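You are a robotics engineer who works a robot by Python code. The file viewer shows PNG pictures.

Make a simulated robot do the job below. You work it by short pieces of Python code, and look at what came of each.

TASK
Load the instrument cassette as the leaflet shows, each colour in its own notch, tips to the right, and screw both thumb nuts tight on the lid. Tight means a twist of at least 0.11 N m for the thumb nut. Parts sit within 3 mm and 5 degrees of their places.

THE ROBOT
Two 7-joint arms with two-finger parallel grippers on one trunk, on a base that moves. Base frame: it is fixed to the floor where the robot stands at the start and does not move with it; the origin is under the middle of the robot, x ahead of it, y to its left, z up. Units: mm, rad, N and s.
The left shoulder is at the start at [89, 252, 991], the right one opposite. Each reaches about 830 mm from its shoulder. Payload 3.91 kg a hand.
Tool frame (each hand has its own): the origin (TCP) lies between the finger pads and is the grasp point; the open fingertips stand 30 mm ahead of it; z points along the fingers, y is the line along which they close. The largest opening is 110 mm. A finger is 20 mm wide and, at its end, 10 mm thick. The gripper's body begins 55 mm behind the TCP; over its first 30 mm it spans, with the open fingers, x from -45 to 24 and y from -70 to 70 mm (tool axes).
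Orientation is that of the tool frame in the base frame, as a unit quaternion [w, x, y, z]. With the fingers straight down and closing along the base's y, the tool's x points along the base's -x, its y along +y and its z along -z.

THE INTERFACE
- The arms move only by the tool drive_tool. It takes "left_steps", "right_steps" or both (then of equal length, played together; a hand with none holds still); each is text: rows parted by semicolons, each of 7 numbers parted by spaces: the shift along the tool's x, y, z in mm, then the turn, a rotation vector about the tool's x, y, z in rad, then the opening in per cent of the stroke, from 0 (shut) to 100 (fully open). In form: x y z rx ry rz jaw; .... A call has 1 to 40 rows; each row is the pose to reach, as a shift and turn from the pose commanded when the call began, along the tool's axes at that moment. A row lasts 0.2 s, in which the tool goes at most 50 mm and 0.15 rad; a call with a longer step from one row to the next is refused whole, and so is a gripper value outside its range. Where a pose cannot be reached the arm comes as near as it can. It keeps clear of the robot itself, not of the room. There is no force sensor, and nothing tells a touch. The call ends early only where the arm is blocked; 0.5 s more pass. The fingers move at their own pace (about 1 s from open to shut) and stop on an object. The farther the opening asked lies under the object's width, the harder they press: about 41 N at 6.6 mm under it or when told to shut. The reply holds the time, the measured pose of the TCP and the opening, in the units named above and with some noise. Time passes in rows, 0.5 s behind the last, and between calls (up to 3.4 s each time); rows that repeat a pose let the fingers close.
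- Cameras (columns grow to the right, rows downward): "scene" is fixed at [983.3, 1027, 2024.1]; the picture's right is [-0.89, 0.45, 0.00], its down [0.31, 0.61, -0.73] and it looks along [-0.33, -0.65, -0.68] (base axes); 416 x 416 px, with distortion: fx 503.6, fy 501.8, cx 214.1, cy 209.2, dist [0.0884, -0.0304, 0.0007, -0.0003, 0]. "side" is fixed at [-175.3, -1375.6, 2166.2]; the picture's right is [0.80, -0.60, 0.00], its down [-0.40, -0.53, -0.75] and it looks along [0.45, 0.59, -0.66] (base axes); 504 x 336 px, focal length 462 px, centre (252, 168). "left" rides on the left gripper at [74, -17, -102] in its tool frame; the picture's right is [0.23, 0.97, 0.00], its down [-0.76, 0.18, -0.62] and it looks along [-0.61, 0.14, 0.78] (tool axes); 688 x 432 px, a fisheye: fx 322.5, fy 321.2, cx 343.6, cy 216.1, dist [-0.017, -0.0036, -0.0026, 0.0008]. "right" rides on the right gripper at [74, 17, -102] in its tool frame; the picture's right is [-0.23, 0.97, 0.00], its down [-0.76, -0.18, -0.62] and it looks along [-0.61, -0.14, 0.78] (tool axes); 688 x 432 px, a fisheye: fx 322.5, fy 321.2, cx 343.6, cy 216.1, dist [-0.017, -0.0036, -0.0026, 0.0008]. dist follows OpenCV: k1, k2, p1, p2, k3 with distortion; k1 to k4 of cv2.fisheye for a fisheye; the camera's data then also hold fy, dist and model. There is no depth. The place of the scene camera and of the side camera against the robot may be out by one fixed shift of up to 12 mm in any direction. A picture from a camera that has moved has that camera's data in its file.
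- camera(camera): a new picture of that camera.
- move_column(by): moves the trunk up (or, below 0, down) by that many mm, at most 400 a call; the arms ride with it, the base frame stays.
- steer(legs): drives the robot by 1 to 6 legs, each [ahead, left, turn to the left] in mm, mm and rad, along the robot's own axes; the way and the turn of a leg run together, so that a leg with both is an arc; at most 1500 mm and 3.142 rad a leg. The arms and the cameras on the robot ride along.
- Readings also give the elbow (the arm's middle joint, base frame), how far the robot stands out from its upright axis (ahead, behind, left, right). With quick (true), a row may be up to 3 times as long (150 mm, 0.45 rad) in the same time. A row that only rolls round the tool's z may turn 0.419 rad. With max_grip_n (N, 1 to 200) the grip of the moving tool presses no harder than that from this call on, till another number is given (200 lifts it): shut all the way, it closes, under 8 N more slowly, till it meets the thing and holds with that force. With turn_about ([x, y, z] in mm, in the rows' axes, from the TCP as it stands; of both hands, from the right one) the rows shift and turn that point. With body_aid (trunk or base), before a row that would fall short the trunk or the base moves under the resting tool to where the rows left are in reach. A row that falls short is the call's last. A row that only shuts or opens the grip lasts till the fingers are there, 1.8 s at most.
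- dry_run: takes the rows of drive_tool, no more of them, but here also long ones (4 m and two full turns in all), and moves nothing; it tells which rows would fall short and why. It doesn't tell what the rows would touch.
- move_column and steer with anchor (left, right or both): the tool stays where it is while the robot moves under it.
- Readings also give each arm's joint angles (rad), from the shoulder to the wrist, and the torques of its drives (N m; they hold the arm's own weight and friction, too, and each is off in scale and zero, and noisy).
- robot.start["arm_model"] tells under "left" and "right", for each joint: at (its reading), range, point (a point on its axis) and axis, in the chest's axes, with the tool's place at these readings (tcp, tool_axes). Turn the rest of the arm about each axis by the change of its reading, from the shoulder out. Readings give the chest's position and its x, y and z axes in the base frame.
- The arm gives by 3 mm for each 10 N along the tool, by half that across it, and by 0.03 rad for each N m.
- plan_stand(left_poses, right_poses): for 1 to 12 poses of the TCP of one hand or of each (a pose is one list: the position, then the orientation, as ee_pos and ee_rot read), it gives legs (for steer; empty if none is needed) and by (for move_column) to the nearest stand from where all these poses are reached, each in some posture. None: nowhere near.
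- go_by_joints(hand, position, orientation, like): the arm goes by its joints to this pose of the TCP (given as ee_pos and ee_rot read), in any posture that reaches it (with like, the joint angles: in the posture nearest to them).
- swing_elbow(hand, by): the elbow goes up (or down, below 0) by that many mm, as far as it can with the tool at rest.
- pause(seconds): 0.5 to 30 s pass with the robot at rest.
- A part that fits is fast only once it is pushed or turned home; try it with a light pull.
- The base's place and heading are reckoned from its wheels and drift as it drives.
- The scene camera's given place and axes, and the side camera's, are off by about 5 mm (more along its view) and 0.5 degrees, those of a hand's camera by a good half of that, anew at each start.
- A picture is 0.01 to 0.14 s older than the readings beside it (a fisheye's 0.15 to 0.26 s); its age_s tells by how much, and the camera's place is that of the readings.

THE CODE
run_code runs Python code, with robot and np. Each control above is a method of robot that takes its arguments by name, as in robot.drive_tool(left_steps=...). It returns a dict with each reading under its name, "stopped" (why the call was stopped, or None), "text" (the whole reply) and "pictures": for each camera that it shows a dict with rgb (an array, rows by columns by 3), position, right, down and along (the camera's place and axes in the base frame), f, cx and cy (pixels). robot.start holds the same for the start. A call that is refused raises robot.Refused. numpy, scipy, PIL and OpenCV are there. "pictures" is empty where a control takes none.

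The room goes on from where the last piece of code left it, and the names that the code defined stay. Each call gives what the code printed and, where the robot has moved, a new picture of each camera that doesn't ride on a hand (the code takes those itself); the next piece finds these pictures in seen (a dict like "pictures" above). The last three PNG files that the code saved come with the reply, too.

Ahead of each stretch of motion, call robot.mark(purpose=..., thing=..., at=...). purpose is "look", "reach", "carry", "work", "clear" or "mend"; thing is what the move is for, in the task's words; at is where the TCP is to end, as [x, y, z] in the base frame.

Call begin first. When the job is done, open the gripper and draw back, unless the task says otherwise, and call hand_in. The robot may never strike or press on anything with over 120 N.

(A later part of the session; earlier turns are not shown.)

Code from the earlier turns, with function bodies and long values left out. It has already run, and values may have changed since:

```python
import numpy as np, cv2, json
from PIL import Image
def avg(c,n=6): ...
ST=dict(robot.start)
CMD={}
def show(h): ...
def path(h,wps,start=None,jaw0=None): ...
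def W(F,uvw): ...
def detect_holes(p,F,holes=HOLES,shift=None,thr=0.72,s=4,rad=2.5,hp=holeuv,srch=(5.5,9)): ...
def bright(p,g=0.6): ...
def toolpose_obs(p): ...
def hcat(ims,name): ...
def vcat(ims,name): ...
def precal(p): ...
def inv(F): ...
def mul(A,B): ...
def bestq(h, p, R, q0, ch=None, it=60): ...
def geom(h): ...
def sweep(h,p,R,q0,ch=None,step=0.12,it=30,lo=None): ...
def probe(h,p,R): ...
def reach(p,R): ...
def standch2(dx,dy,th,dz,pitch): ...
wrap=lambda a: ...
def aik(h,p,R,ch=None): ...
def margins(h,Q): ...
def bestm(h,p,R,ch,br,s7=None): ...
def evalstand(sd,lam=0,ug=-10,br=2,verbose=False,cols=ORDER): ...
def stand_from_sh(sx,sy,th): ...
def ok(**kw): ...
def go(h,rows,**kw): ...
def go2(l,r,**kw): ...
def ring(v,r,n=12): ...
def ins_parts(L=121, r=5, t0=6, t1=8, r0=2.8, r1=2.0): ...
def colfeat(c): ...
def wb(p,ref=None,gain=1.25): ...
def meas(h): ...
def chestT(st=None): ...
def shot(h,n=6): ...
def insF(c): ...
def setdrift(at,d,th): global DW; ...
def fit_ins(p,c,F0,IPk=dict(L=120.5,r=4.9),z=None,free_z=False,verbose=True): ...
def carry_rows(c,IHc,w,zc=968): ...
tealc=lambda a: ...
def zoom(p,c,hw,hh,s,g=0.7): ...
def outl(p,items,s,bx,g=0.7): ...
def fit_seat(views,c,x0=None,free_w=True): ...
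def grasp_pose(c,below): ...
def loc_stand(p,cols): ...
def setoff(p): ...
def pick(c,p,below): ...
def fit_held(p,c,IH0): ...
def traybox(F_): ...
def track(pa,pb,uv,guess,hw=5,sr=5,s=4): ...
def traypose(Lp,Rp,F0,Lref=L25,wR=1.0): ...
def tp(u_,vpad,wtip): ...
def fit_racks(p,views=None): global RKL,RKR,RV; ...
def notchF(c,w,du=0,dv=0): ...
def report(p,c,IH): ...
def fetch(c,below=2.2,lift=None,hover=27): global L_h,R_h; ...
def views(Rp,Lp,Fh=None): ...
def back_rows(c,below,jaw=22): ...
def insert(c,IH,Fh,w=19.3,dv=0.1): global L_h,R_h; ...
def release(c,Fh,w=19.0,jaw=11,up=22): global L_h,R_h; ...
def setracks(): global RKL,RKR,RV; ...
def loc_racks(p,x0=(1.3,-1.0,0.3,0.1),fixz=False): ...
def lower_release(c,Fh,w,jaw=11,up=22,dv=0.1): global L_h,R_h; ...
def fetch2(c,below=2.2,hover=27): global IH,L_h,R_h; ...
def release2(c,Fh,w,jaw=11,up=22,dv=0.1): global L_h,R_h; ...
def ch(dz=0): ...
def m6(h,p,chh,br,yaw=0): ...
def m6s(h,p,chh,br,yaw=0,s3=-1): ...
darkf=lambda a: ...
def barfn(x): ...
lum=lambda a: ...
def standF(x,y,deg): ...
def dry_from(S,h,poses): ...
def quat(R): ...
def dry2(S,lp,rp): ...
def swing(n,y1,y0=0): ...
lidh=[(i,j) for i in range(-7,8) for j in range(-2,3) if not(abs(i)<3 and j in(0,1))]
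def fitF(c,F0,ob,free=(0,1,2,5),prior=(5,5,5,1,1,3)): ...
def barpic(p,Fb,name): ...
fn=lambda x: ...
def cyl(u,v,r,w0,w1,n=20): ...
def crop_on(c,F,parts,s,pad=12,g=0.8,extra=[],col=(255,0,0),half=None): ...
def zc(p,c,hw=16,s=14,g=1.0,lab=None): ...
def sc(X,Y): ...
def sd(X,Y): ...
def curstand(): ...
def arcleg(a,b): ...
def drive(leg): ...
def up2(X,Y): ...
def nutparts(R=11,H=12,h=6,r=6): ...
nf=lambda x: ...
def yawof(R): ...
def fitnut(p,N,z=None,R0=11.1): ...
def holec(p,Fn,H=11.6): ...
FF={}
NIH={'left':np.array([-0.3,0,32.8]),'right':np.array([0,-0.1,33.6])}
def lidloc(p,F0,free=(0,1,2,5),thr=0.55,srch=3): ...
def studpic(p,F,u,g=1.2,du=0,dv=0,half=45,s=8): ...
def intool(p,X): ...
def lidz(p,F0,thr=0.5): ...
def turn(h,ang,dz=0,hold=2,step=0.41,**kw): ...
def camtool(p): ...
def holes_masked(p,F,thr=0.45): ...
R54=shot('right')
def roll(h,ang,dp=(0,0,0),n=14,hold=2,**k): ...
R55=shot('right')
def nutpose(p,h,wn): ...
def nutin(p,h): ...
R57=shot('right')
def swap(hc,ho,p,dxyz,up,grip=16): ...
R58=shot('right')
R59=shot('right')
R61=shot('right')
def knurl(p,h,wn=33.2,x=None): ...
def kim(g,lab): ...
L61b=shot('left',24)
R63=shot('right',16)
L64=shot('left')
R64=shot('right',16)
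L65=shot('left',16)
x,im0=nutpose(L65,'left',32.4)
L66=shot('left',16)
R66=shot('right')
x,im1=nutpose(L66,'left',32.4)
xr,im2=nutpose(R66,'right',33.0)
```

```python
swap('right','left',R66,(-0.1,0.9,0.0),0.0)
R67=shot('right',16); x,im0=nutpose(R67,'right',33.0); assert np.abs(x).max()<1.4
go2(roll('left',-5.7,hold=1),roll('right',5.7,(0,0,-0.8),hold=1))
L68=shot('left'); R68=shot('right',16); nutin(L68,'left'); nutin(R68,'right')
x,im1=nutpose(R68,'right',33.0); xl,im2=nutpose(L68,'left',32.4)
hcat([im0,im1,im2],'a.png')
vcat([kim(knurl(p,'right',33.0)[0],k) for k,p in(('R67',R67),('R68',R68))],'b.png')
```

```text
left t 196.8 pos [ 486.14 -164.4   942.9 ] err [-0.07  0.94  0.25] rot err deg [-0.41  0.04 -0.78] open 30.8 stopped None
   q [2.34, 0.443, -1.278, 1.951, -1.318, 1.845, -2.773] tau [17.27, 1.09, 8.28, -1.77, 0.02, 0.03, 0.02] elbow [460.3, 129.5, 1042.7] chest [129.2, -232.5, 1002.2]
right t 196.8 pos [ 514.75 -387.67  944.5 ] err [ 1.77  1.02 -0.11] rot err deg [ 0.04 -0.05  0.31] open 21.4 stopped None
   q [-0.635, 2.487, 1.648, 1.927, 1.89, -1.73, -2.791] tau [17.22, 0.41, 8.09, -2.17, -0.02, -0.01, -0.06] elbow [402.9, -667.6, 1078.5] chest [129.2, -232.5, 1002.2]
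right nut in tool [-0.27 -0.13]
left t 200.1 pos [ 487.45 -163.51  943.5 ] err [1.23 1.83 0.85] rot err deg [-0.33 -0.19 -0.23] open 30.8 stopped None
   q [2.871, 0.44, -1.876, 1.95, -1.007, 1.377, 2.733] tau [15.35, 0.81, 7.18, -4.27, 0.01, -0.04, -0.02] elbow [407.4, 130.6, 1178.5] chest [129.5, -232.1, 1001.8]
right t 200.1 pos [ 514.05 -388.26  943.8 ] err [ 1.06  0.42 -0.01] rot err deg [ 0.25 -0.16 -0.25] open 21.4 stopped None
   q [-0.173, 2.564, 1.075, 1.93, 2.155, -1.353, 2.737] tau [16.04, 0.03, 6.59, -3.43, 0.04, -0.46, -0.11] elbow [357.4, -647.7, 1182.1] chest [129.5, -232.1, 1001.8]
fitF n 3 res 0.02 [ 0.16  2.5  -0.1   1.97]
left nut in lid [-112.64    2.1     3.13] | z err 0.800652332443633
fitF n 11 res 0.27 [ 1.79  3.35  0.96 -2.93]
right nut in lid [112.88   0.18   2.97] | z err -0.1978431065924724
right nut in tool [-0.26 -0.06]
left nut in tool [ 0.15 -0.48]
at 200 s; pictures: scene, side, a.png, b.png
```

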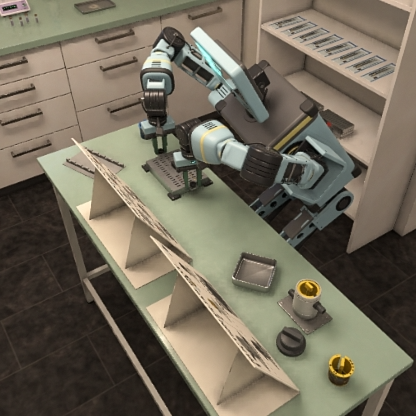

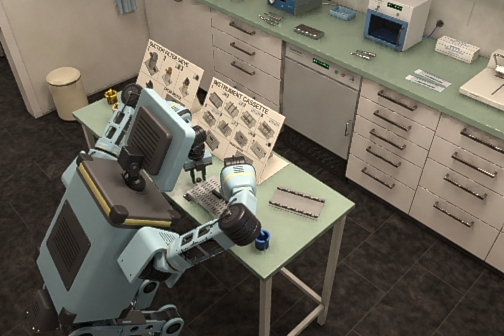

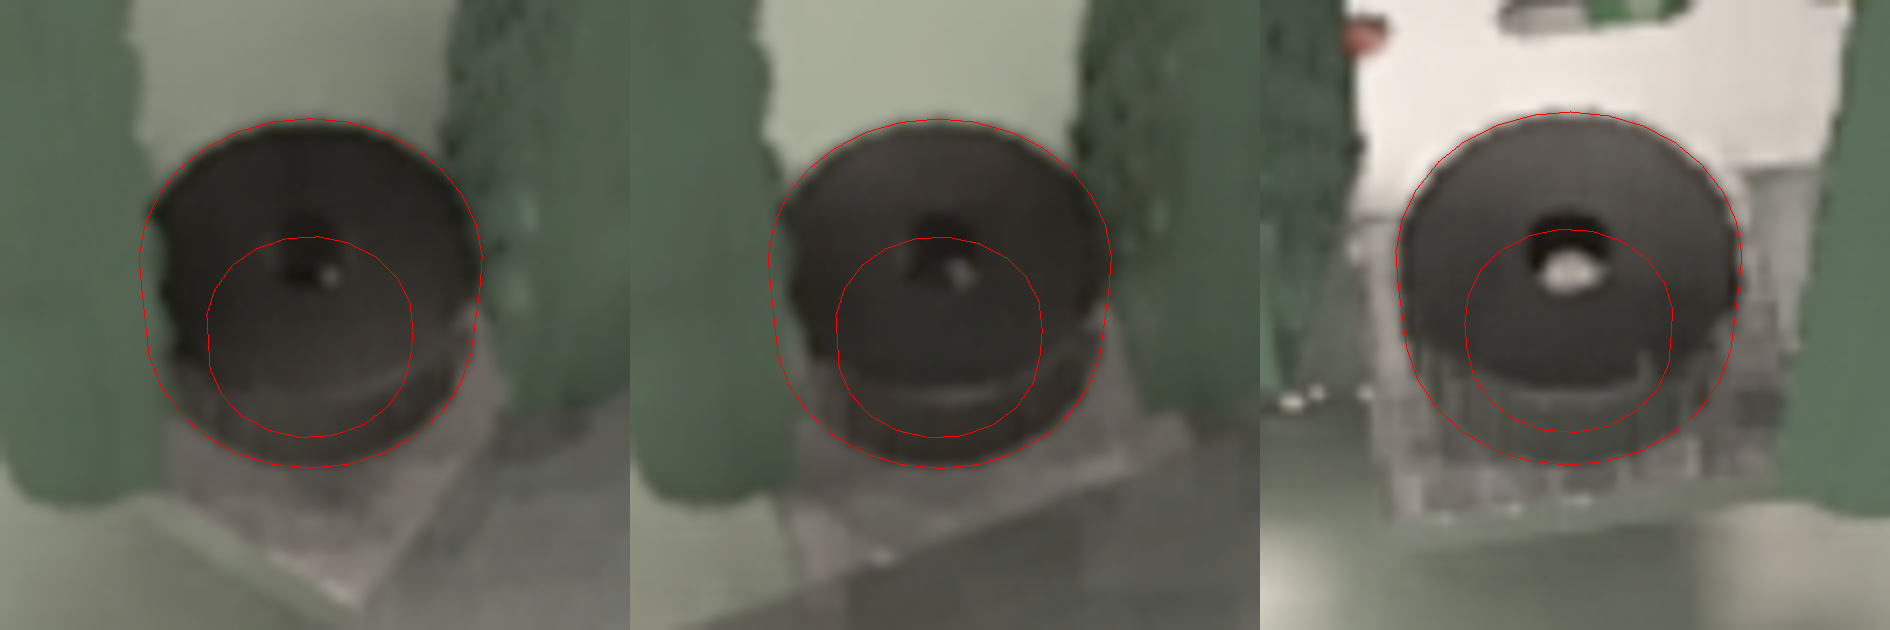

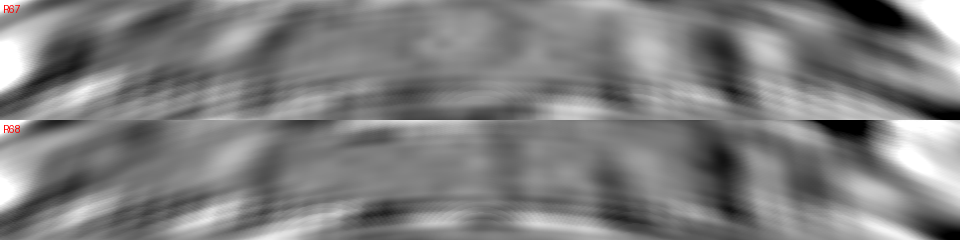

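```python
def tau7(h): return ST[h+'_joint torques'][6]
BASE={'left':-0.04,'right':-0.07}; SG={'left':-1,'right':1}
def twist(h): return SG[h]*(tau7(h)-BASE[h])
def stroke(h,other,parts=3,total=5.7,dz=-0.6,wn=32.4,thr=0.13,unwind=5.7):
    pics=[shot(h,12)]; done=0
    for i in range(parts):
        rows={h:roll(h,total/parts,(0,0,dz/parts),n=5,hold=0)}
        if other: rows[other]=roll(other,-unwind/parts,n=5,hold=0); go2(rows['left'],rows['right'])
        else: go(h,rows[h])
        pics.append(shot(h,12)); done+=1; print('   >>> twist %.2f open %.1f'%(twist(h),ST[h+'_opening']))
        if twist(h)>thr: break
    vcat([kim(knurl(p,h,wn)[0],str(i)) for i,p in enumerate(pics)],'b.png')
    hcat([zoom(p,(345,170),42,42,5,g=0.6) for p in pics],'a.png'); return done,pics
swap('left','right',L68,(0.1,-0.4,0.0),0.0)
n_,pics=stroke('left','right')
```

```text
left t 201.7 pos [ 484.53 -165.49  944.2 ] err [-1.31 -0.33  1.55] rot err deg [-0.33 -0.19 -0.48] open 21.0 stopped None
   q [2.848, 0.447, -1.85, 1.953, -1.023, 1.395, 2.742] tau [15.7, 0.61, 7.53, -4.61, -0.06, 0.06, -0.07] elbow [408.5, 133.2, 1172.0] chest [129.4, -231.2, 1002.1]
right t 201.7 pos [ 513.95 -388.36  943.8 ] err [ 0.96  0.32 -0.01] rot err deg [ 0.09 -0.31  0.08] open 31.4 stopped None
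   q [-0.185, 2.56, 1.091, 1.929, 2.147, -1.363, 2.738] tau [16.1, 1.16, 7.05, -3.85, 0.02, 0.02, -0.05] elbow [359.2, -647.9, 1183.6] chest [129.4, -231.2, 1002.1]
left t 203.2 pos [ 486.14 -164.1   944.7 ] err [0.29 1.06 2.25] rot err deg [-0.43  0.   -0.55] open 20.9 stopped None
   q [2.548, 0.476, -1.51, 1.951, -1.204, 1.656, 0.969] tau [16.52, -0.06, 8.55, -2.97, 0.13, -0.32, -0.04] elbow [443.1, 140.4, 1098.0] chest [129.6, -230.9, 1001.9]
right t 203.2 pos [ 513.24 -389.36  944.  ] err [ 0.26 -0.67  0.19] rot err deg [ 0.12 -0.38  0.17] open 31.4 stopped None
   q [-0.398, 2.492, 1.358, 1.932, 2.011, -1.538, 0.934] tau [17.24, 1.11, 7.86, -3.09, -0.04, 0.06, -0.07] elbow [381.0, -664.9, 1127.7] chest [129.6, -230.9, 1001.9]
   >>> twist -0.00 open 20.9
left t 204.7 pos [ 485.74 -164.3   944.4 ] err [-0.11  0.86  2.15] rot err deg [-0.42 -0.07 -0.38] open 21.0 stopped None
   q [2.433, 0.464, -1.377, 1.953, -1.265, 1.761, -0.89] tau [16.52, 0.41, 7.94, -2.65, 0.03, 0.0, -0.13] elbow [455.8, 136.1, 1061.9] chest [130.3, -232.2, 1001.3]
right t 204.7 pos [ 514.54 -389.37  943.7 ] err [ 1.56 -0.68 -0.11] rot err deg [ 0.04  0.   -0.11] open 31.4 stopped None
   q [-0.574, 2.484, 1.574, 1.925, 1.922, -1.682, -0.906] tau [17.17, 0.87, 7.66, -2.38, -0.06, 0.06, -0.04] elbow [398.5, -671.9, 1090.2] chest [130.3, -232.2, 1001.3]
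   >>> twist 0.09 open 21.0
left t 206.3 pos [ 486.13 -165.6   943.8 ] err [ 0.29 -0.44  1.75] rot err deg [-0.32 -0.03 -0.37] open 20.6 stopped None
   q [2.37, 0.45, -1.318, 1.953, -1.304, 1.812, -2.777] tau [16.86, 1.01, 8.43, -1.65, 0.28, -0.16, -0.02] elbow [459.5, 131.6, 1052.6] chest [129.1, -231.9, 1003.5]
right t 206.3 pos [ 513.35 -388.86  943.5 ] err [ 0.36 -0.17 -0.31] rot err deg [ 0.09 -0.15 -0.04] open 31.4 stopped None
   q [-0.62, 2.482, 1.621, 1.93, 1.897, -1.709, -2.793] tau [17.11, 1.12, 7.94, -2.25, -0.01, 0.02, -0.14] elbow [400.7, -668.7, 1079.7] chest [129.1, -231.9, 1003.5]
   >>> twist -0.02 open 20.6
at 206 s; pictures: scene, side, b.png, a.png
```

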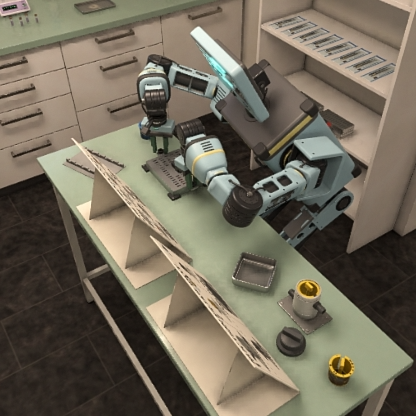

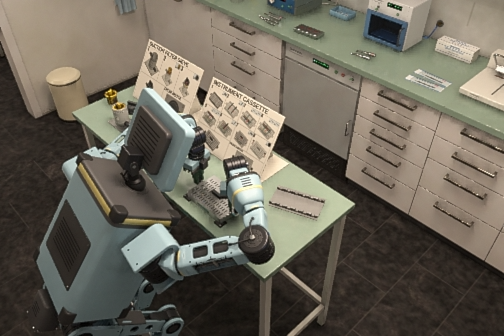

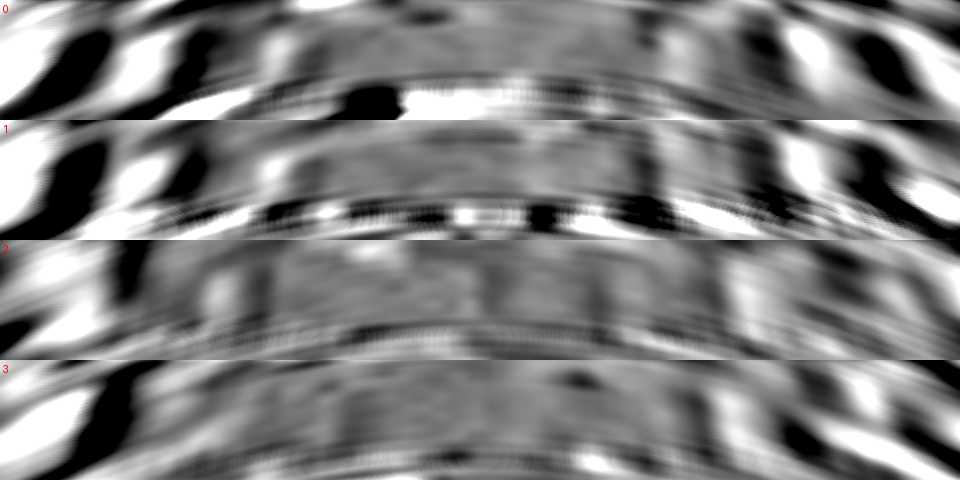

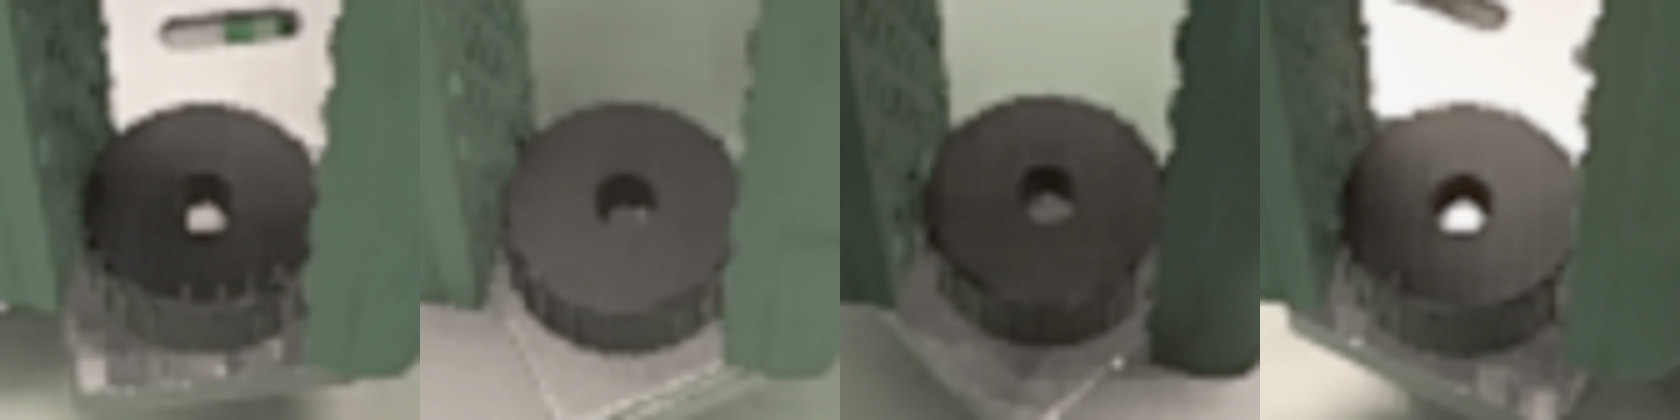

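```python
go('left',path('left',[dict(jaw=0,n=1,hold=1)]),max_grip_n=30); print('   >>> twist %.2f'%twist('left'))
La=shot('left',20)
go('left',path('left',[dict(rv=[0,0,0.09],n=1)])); print('   >>> twist %.2f'%twist('left'))
Lb=shot('left',20)
xa,_=nutpose(La,'left',32.4); xb_,_=nutpose(Lb,'left',32.4)
vcat([kim(knurl(p,'left',32.4)[0],k) for k,p in(('before',pics[-1]),('a',La),('b',Lb))],'b.png')
hcat([zoom(p,(345,170),42,42,6,g=0.6) for p in(pics[-1],La,Lb)],'a.png')
```

```text
left t 206.8 pos [ 486.23 -165.6   943.8 ] err [ 0.39 -0.44  1.75] rot err deg [-0.32 -0.03 -0.53] open 20.2 stopped None
   q [2.37, 0.45, -1.318, 1.951, -1.304, 1.813, -2.779] tau [16.89, 0.91, 8.33, -1.72, 0.08, -0.08, -0.03] elbow [459.5, 131.6, 1052.6] chest [129.0, -232.0, 1003.5]
   >>> twist -0.01
left t 207.4 pos [ 486.13 -165.5   943.8 ] err [ 0.29 -0.34  1.75] rot err deg [-0.32 -0.03 -0.55] open 19.8 stopped None
   q [2.379, 0.452, -1.325, 1.951, -1.297, 1.806, -2.869] tau [16.41, 0.48, 8.18, -2.5, 0.0, 0.03, -0.18] elbow [454.7, 133.2, 1051.4] chest [129.1, -232.0, 1003.0]
   >>> twist 0.14
left nut in tool [0.71 0.01]
left nut in tool [0.59 0.01]
at 207 s; pictures: scene, side, b.png, a.png
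```

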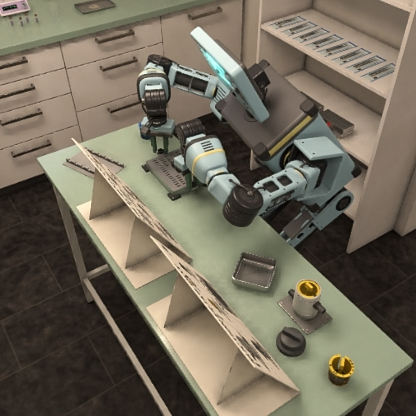

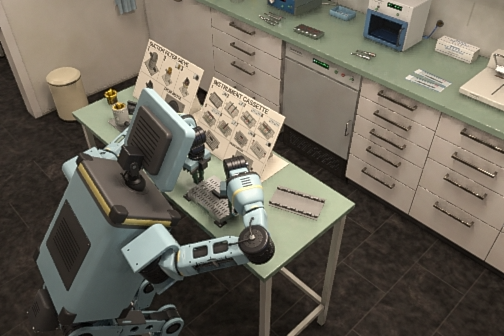

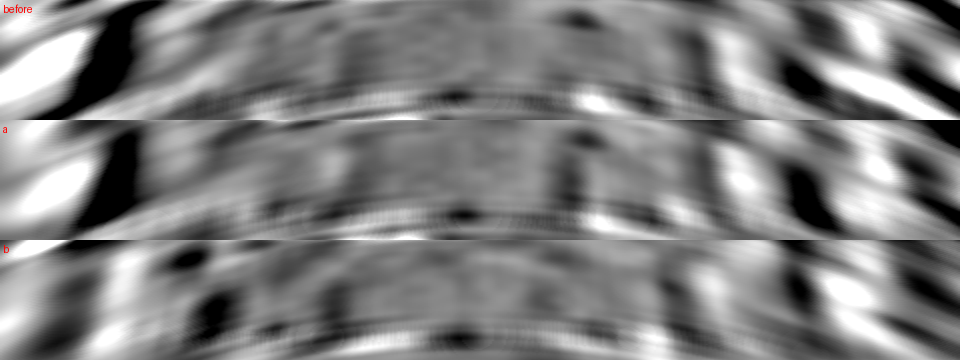

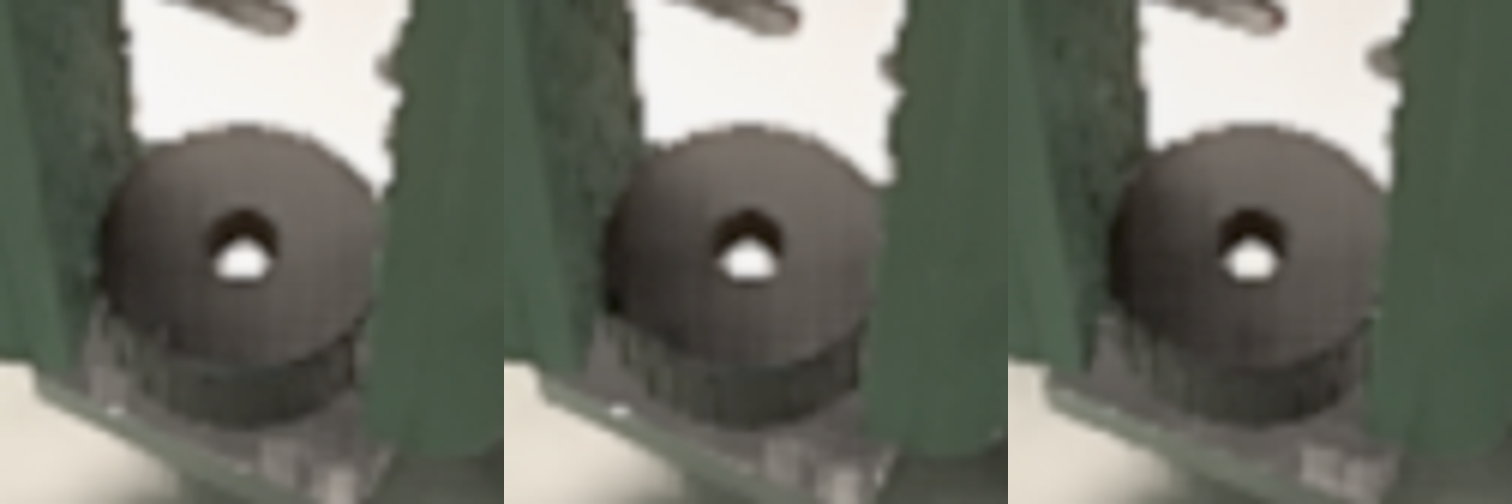

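```python
go('left',path('left',[dict(rv=[0,0,0.08],n=1)])); print('   >>> twist %.2f'%twist('left'))
Lc=shot('left',20); nutpose(Lc,'left',32.4)
vcat([kim(knurl(p,'left',32.4)[0],k) for k,p in(('a',La),('b',Lb),('c',Lc))],'b.png')
hcat([Image.fromarray(bright(p,0.9)['rgb']).rotate(180).crop((140,130,548,360)).resize((816,460),Image.BICUBIC) for p in(Lb,Lc)],'a.png')
```

```text
left t 207.9 pos [ 486.23 -165.5   943.8 ] err [ 0.39 -0.34  1.75] rot err deg [-0.32 -0.03  0.2 ] open 19.9 stopped None
   q [2.372, 0.45, -1.316, 1.951, -1.302, 1.813, -2.937] tau [16.84, -0.17, 9.0, -1.79, 0.01, 0.14, -0.22] elbow [458.5, 130.8, 1053.0] chest [129.1, -232.0, 1003.1]
   >>> twist 0.18
left nut in tool [ 0.59 -0.1 ]
at 208 s; pictures: scene, side, b.png, a.png
```

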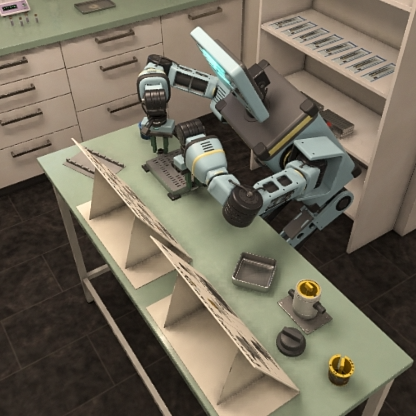

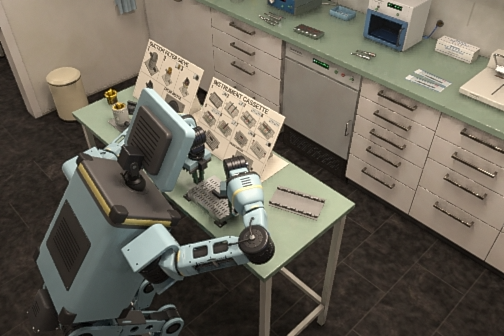

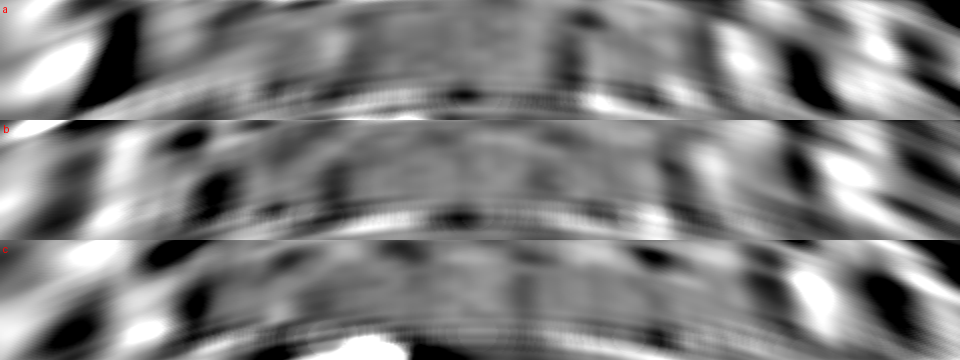

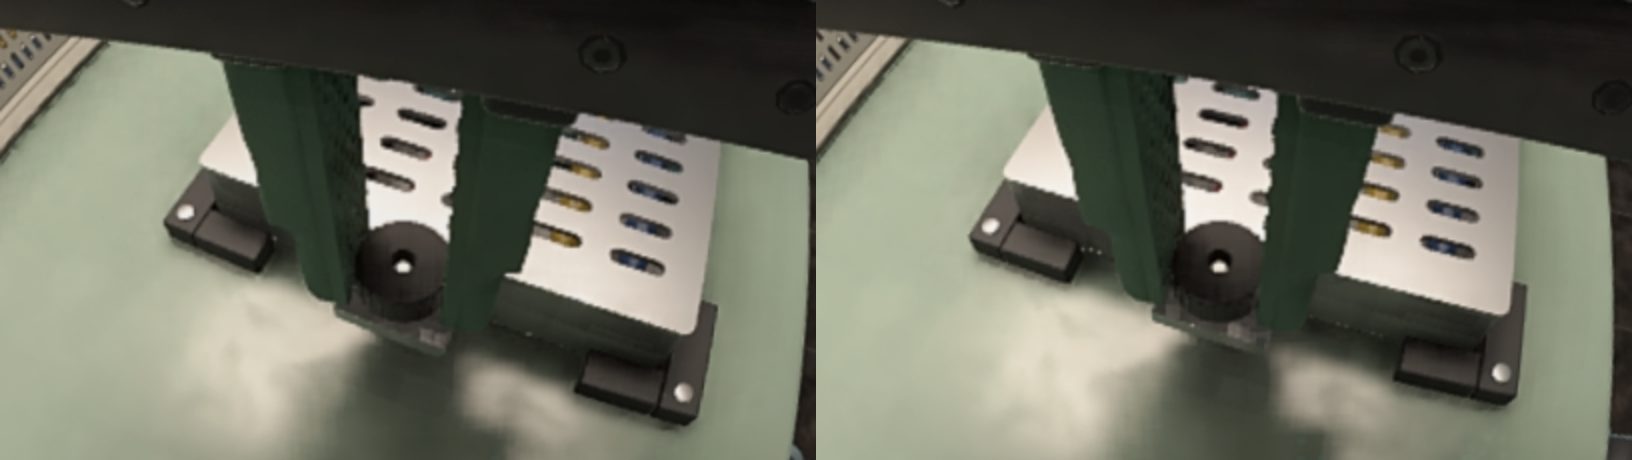

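```python
R70=shot('right'); xr,im=nutpose(R70,'right',33.0); assert np.abs(xr).max()<2
T=toolpose_obs(R70); dl=T[1]@np.array([xr[0],xr[1],0.0])
robot.mark(purpose='work',thing='right thumb nut',at=[float(v) for v in CMD['right'][0]+dl])
go('right',path('right',[dict(p=CMD['right'][0]+dl,n=1),dict(jaw=0,n=1,hold=1)]),max_grip_n=30)
print('left twist %.2f'%twist('left'),'right twist %.2f'%twist('right')); show('left')
R71=shot('right',12); x,im2=nutpose(R71,'right',33.0); hcat([im,im2],'a.png')
```

```text
right nut in tool [ 0.4  -0.45]
right t 209.1 pos [ 513.44 -390.16  943.1 ] err [ 0.58 -2.06 -0.71] rot err deg [ 0.09 -0.15  0.06] open 20.1 stopped None
   q [-0.616, 2.485, 1.62, 1.93, 1.899, -1.709, -2.793] tau [17.28, 0.42, 8.09, -2.47, -0.12, -0.07, -0.09] elbow [404.3, -668.4, 1079.1] chest [129.2, -232.1, 1003.0]
left twist 0.08 right twist -0.02
left t 209.1 pos [ 485.83 -165.4   943.8 ] err [-0.01 -0.24  1.75] rot err deg [-0.32 -0.03 -0.28] open 19.8 stopped None
   q [2.37, 0.452, -1.316, 1.955, -1.302, 1.813, -2.943] tau [16.87, 1.02, 7.9, -1.0, 0.45, 0.27, -0.12] elbow [459.0, 132.5, 1050.1] chest [129.2, -232.1, 1003.0]
right nut in tool [-0.44 -0.08]
at 209 s; pictures: scene, side, a.png
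```

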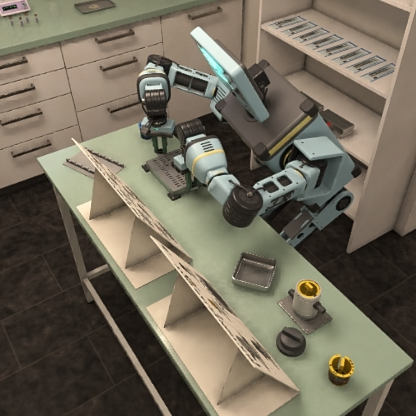

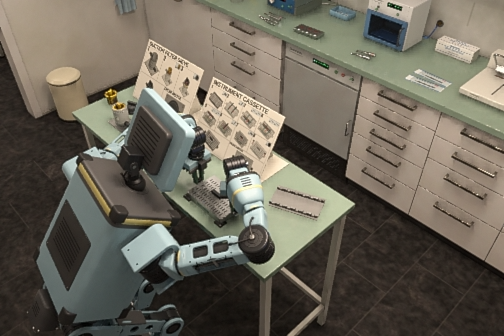

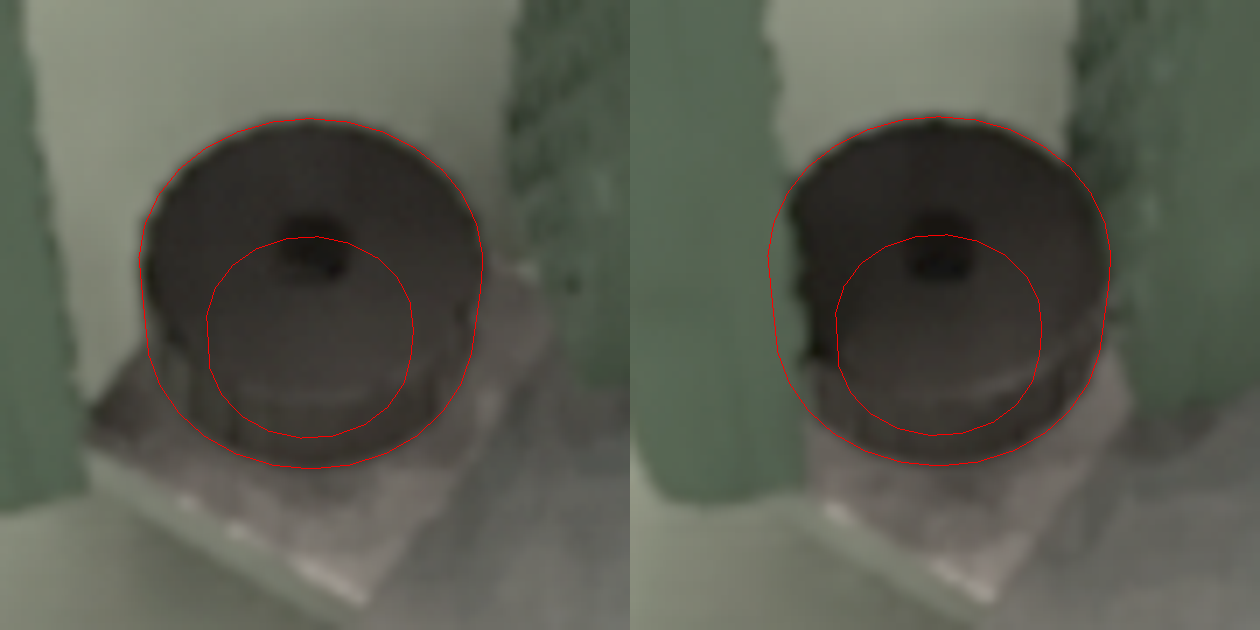

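```python
go2(path('left',[dict(jaw=28,n=1,hold=5)]),roll('right',2.4,(0,0,-0.3),n=6,hold=0))
pics=[R71,shot('right',12)]; print('   >>> twist %.2f'%twist('right')); assert ST['left_opening']>27
for i in range(4):
    if twist('right')>0.17: break
    if i==0: go2(roll('left',-0.8,n=2,hold=0),roll('right',0.3,n=2,hold=0))
    else: go('right',roll('right',0.2,n=1,hold=0))
    pics.append(shot('right',12)); print('   >>> twist %.2f'%twist('right'))
vcat([kim(knurl(p,'right',33.0)[0],str(i)) for i,p in enumerate(pics)],'b.png')
hcat([zoom(p,(343,178),42,42,4,g=0.5) for p in pics],'a.png')
```

```text
left t 210.8 pos [ 485.73 -165.8   943.5 ] err [-0.11 -0.64  1.45] rot err deg [-0.23 -0.1  -0.53] open 30.7 stopped None
   q [2.368, 0.452, -1.316, 1.953, -1.302, 1.813, -2.948] tau [17.39, 0.55, 8.54, -1.43, 0.04, -0.01, -0.02] elbow [459.0, 132.5, 1050.1] chest [129.2, -232.3, 1003.2]
right t 210.8 pos [ 514.45 -388.36  943.8 ] err [ 1.59 -0.27  0.29] rot err deg [-0.32 -0.09 -0.49] open 20.1 stopped None
   q [-0.4, 2.501, 1.354, 1.93, 2.009, -1.541, -0.452] tau [16.89, 2.53, 7.97, -2.64, 0.4, 0.61, -0.01] elbow [383.7, -665.1, 1131.1] chest [129.2, -232.3, 1003.2]
   >>> twist 0.06
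left t 211.8 pos [ 485.73 -165.7   942.8 ] err [-0.11 -0.54  0.75] rot err deg [-0.21 -0.06 -0.49] open 30.7 stopped None
   q [2.417, 0.461, -1.382, 1.951, -1.279, 1.759, -2.164] tau [16.93, 1.7, 8.56, -1.91, 0.04, 0.08, 0.05] elbow [456.0, 133.4, 1065.8] chest [128.4, -232.0, 1006.7]
right t 211.8 pos [ 514.35 -388.36  943.7 ] err [ 1.49 -0.27  0.19] rot err deg [-0.07 -0.13 -0.18] open 20.1 stopped None
   q [-0.387, 2.505, 1.326, 1.932, 2.016, -1.518, -0.166] tau [16.92, 1.92, 7.65, -3.25, 0.08, 0.57, 0.06] elbow [380.8, -663.9, 1138.2] chest [128.4, -232.0, 1006.7]
   >>> twist 0.13
right t 212.5 pos [ 514.15 -388.36  943.7 ] err [ 1.29 -0.27  0.19] rot err deg [-0.16 -0.18  0.14] open 20.1 stopped None
   q [-0.37, 2.505, 1.314, 1.932, 2.026, -1.51, 0.026] tau [16.29, 2.64, 8.39, -2.98, 0.65, 0.64, 0.09] elbow [378.5, -663.9, 1138.0] chest [130.0, -230.7, 1004.3]
   >>> twist 0.16
right t 213.0 pos [ 514.15 -388.26  943.7 ] err [ 1.29 -0.17  0.19] rot err deg [-0.32 -0.11  0.29] open 20.1 stopped None
   q [-0.344, 2.513, 1.279, 1.93, 2.044, -1.491, 0.209] tau [17.02, 2.12, 7.91, -3.77, 0.15, 0.76, 0.18] elbow [378.0, -658.2, 1145.1] chest [129.7, -230.6, 1004.4]
   >>> twist 0.25
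at 213 s; pictures: scene, side, b.png, a.png
```

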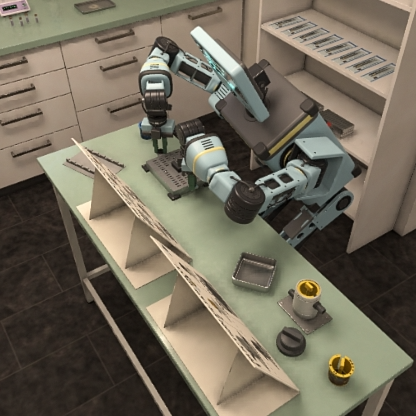

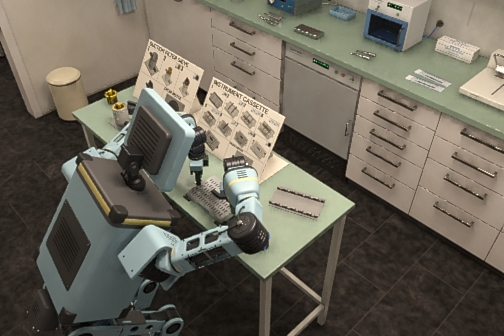

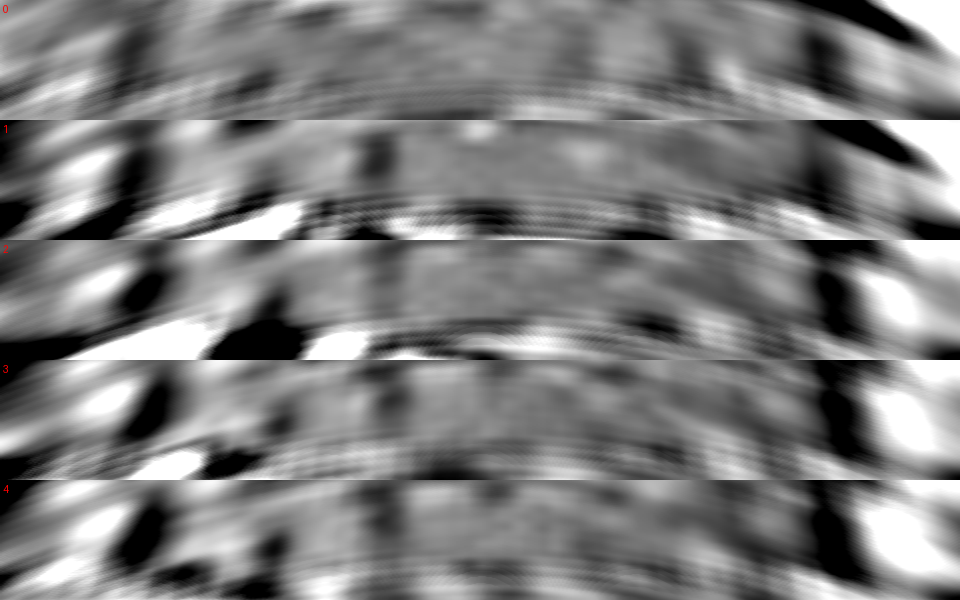

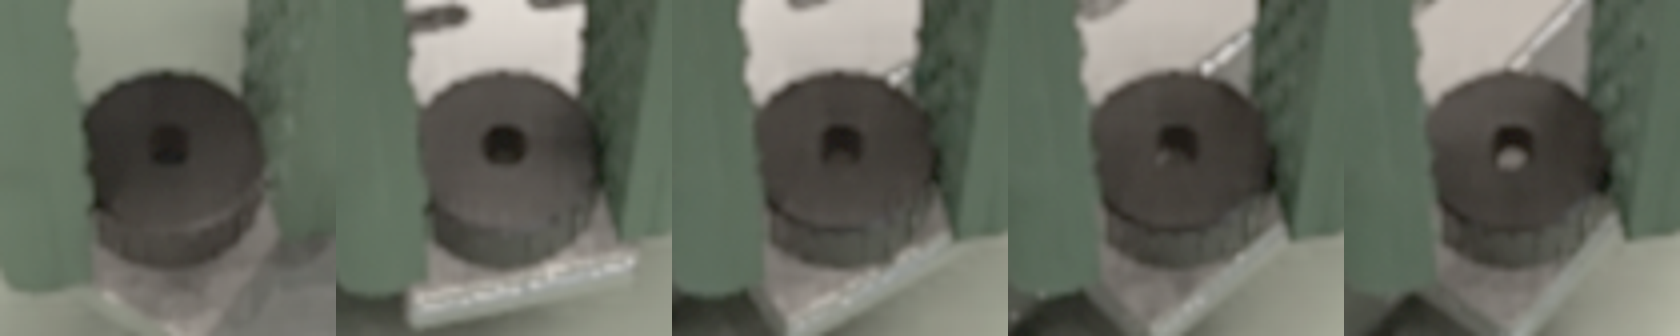

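```python
L72=shot('left'); xl,im=nutpose(L72,'left',32.8); assert np.abs(xl).max()<2
T=toolpose_obs(L72); dl=T[1]@np.array([0.7*xl[0],0.7*xl[1],0.0])
robot.mark(purpose='work',thing='left thumb nut',at=[float(v) for v in CMD['left'][0]+dl])
go('left',path('left',[dict(p=CMD['left'][0]+dl,n=1),dict(jaw=0,n=1,hold=1)]),max_grip_n=30)
print('left twist %.2f'%twist('left'),'right twist %.2f'%twist('right'))
pics=[shot('left',12)]
for i in range(3):
    go('left',roll('left',0.2,n=1,hold=0)); pics.append(shot('left',12)); print('   >>> twist %.2f'%twist('left'),'right %.2f'%twist('right'))
    if twist('left')>0.21: break
vcat([kim(knurl(p,'left',32.8)[0],str(i)) for i,p in enumerate(pics)],'b.png')
hcat([zoom(p,(345,170),42,42,5,g=0.6) for p in pics],'a.png')
```

```text
left nut in tool [0.86 0.36]
left t 214.1 pos [ 485.73 -165.5   943.7 ] err [ 0.25 -0.88  1.65] rot err deg [-0.1  -0.1  -0.49] open 19.7 stopped None
   q [2.423, 0.463, -1.379, 1.955, -1.274, 1.765, -2.161] tau [16.96, 0.77, 8.52, -2.07, 0.08, -0.21, 0.04] elbow [453.5, 138.1, 1067.9] chest [129.8, -230.4, 1004.4]
left twist -0.08 right twist 0.15
left t 214.7 pos [ 485.93 -165.7   943.7 ] err [ 0.45 -1.08  1.65] rot err deg [-0.06 -0.01  0.28] open 19.7 stopped None
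   q [2.414, 0.463, -1.377, 1.957, -1.281, 1.765, -2.349] tau [17.09, 0.24, 8.37, -2.02, 0.13, 0.15, -0.4] elbow [454.3, 134.5, 1067.5] chest [128.0, -231.1, 1006.7]
   >>> twist 0.36 right 0.00
at 215 s; pictures: scene, side, b.png, a.png
```

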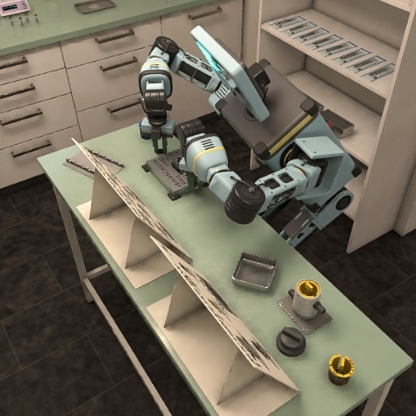

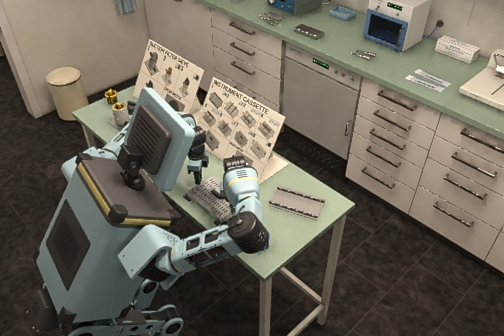

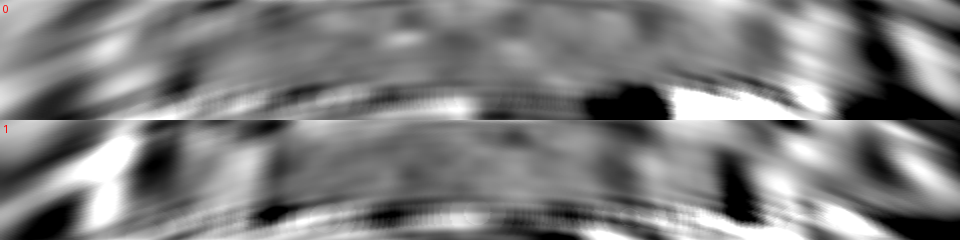

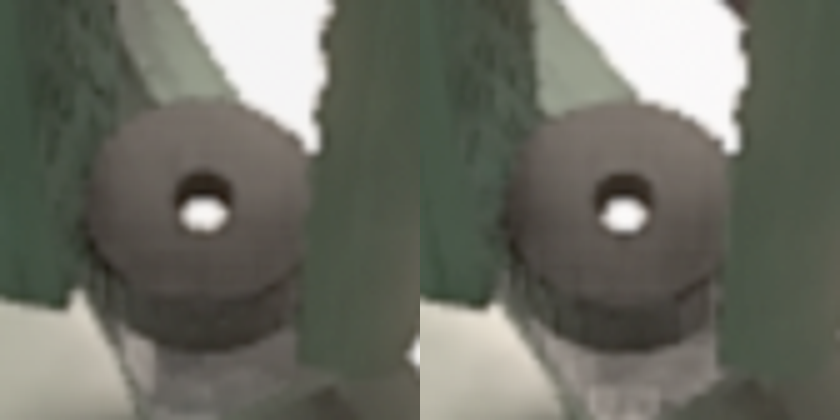

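```python
robot.mark(purpose='work',thing='right thumb nut',at=[float(v) for v in CMD['right'][0]])
go2(path('left',[dict(jaw=30,n=1)]),roll('right',0.14,n=1,hold=0)); print('   >>> right twist %.2f'%twist('right'))
R73=shot('right',12); L73=shot('left',12)
hcat([zoom(R73,(343,178),50,50,7,g=0.5),zoom(L73,(345,170),50,50,7,g=0.5)],'a.png')
```

```text
left t 215.4 pos [ 485.33 -165.69  943.7 ] err [-0.15 -1.08  1.65] rot err deg [-0.1  -0.12 -0.19] open 32.4 stopped None
   q [2.412, 0.463, -1.375, 1.958, -1.281, 1.766, -2.356] tau [16.64, 0.45, 8.23, -2.69, -0.01, 0.03, -0.1] elbow [454.3, 134.5, 1067.5] chest [128.2, -230.9, 1006.5]
right t 215.4 pos [ 514.35 -387.96  943.7 ] err [1.49 0.13 0.19] rot err deg [-0.1   0.01  0.52] open 20.6 stopped None
   q [-0.328, 2.517, 1.253, 1.932, 2.051, -1.47, 0.34] tau [16.21, 0.86, 7.46, -3.5, 0.15, 0.11, 0.16] elbow [375.8, -660.6, 1150.9] chest [128.2, -230.9, 1006.5]
   >>> right twist 0.23
at 215 s; pictures: scene, side, a.png
```

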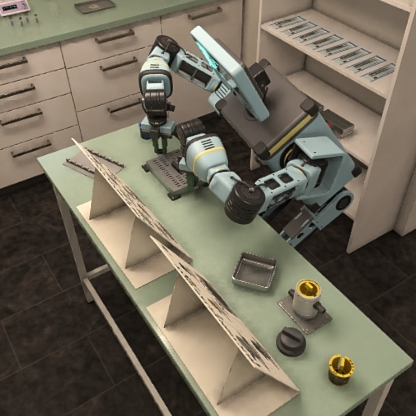

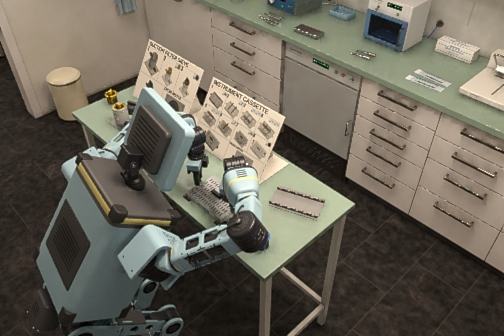

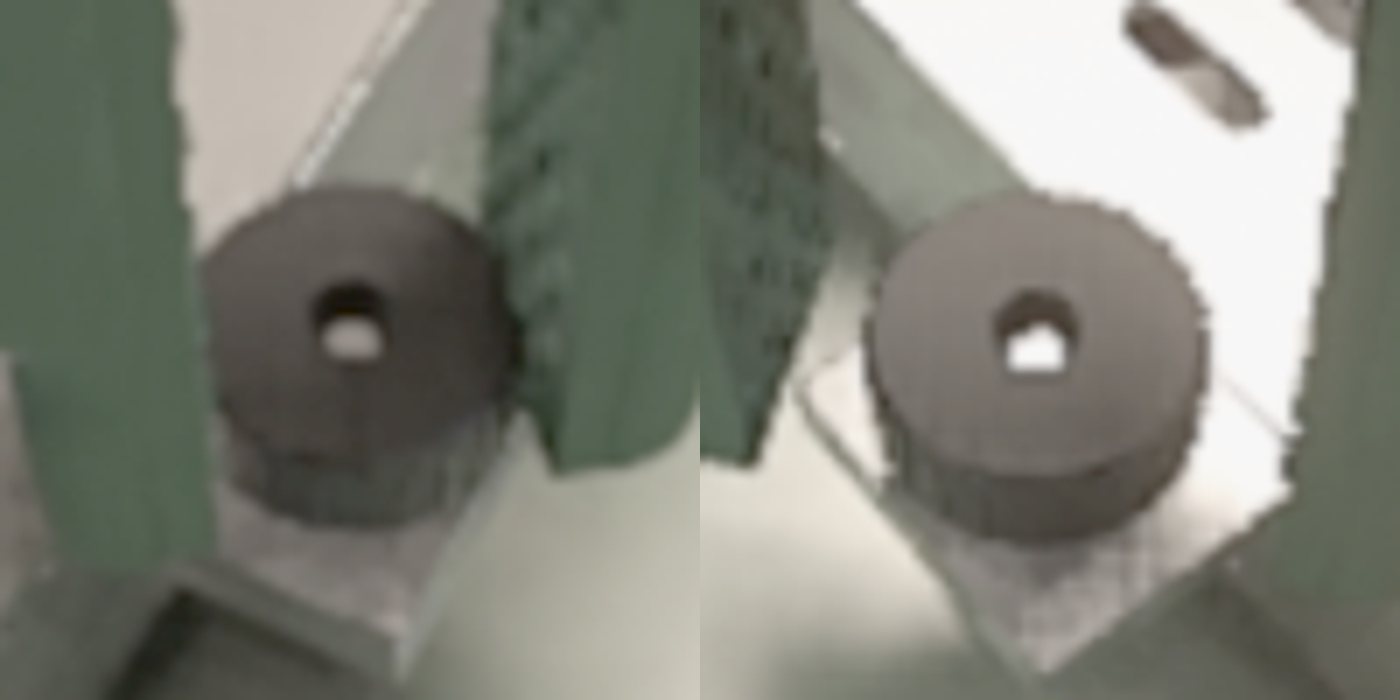

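```python
pl,pr=CMD['left'][0],CMD['right'][0]
robot.mark(purpose='clear',thing='thumb nuts',at=[float(v) for v in pl+[-15,15,115]])
go('right',path('right',[dict(jaw=30,n=1)]),max_grip_n=200,quiet=True); assert ST['right_opening']>28
ll=path('left',[dict(p=pl+[0,0,25],n=1,jaw=36),dict(p=pl+[-15,15,115],n=3,jaw=100,hold=2)])
rr=path('right',[dict(p=pr+[0,0,25],n=1,jaw=36),dict(p=pr+[-15,-25,115],n=3,jaw=100,hold=2)])
go2(ll,rr,max_grip_n=200)
L74=shot('left',10); R74=shot('right',10)
Image.fromarray(bright(L74,0.9)['rgb']).rotate(180).resize((1376,864),Image.BICUBIC).save('a.png')
Image.fromarray(bright(R74,0.8)['rgb']).rotate(180).resize((1376,864),Image.BICUBIC).save('b.png')
SC4=avg('scene',8); SD4=avg('side',8); S0=robot.start['pictures']
hcat([Image.fromarray(bright(p,0.8)['rgb']).crop((30,110,416,416)).resize((772,612),Image.BICUBIC) for p in(S0['scene'],SC4)],'c.png')
```

```text
left t 217.4 pos [ 470.83 -149.41 1057.7 ] err [0.34 0.2  0.65] rot err deg [-0.17  0.03 -0.34] open 110.0 stopped None
   q [2.658, 0.461, -1.306, 1.806, -1.038, 1.899, -2.407] tau [16.84, -0.18, 7.01, -3.96, 0.02, 0.06, -0.06] elbow [430.8, 135.8, 1134.5] chest [128.5, -230.7, 1002.3]
right t 217.4 pos [ 498.31 -411.97 1057.1 ] err [ 0.45  1.12 -1.41] rot err deg [-0.12 -0.24 -0.25] open 109.9 stopped None
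   q [-0.148, 2.491, 1.344, 1.784, 2.231, -1.709, 0.255] tau [14.66, 2.33, 6.78, -4.42, 0.02, -0.08, -0.06] elbow [338.5, -664.9, 1187.4] chest [128.5, -230.7, 1002.3]
at 217 s; pictures: scene, side, a.png, b.png, c.png
```

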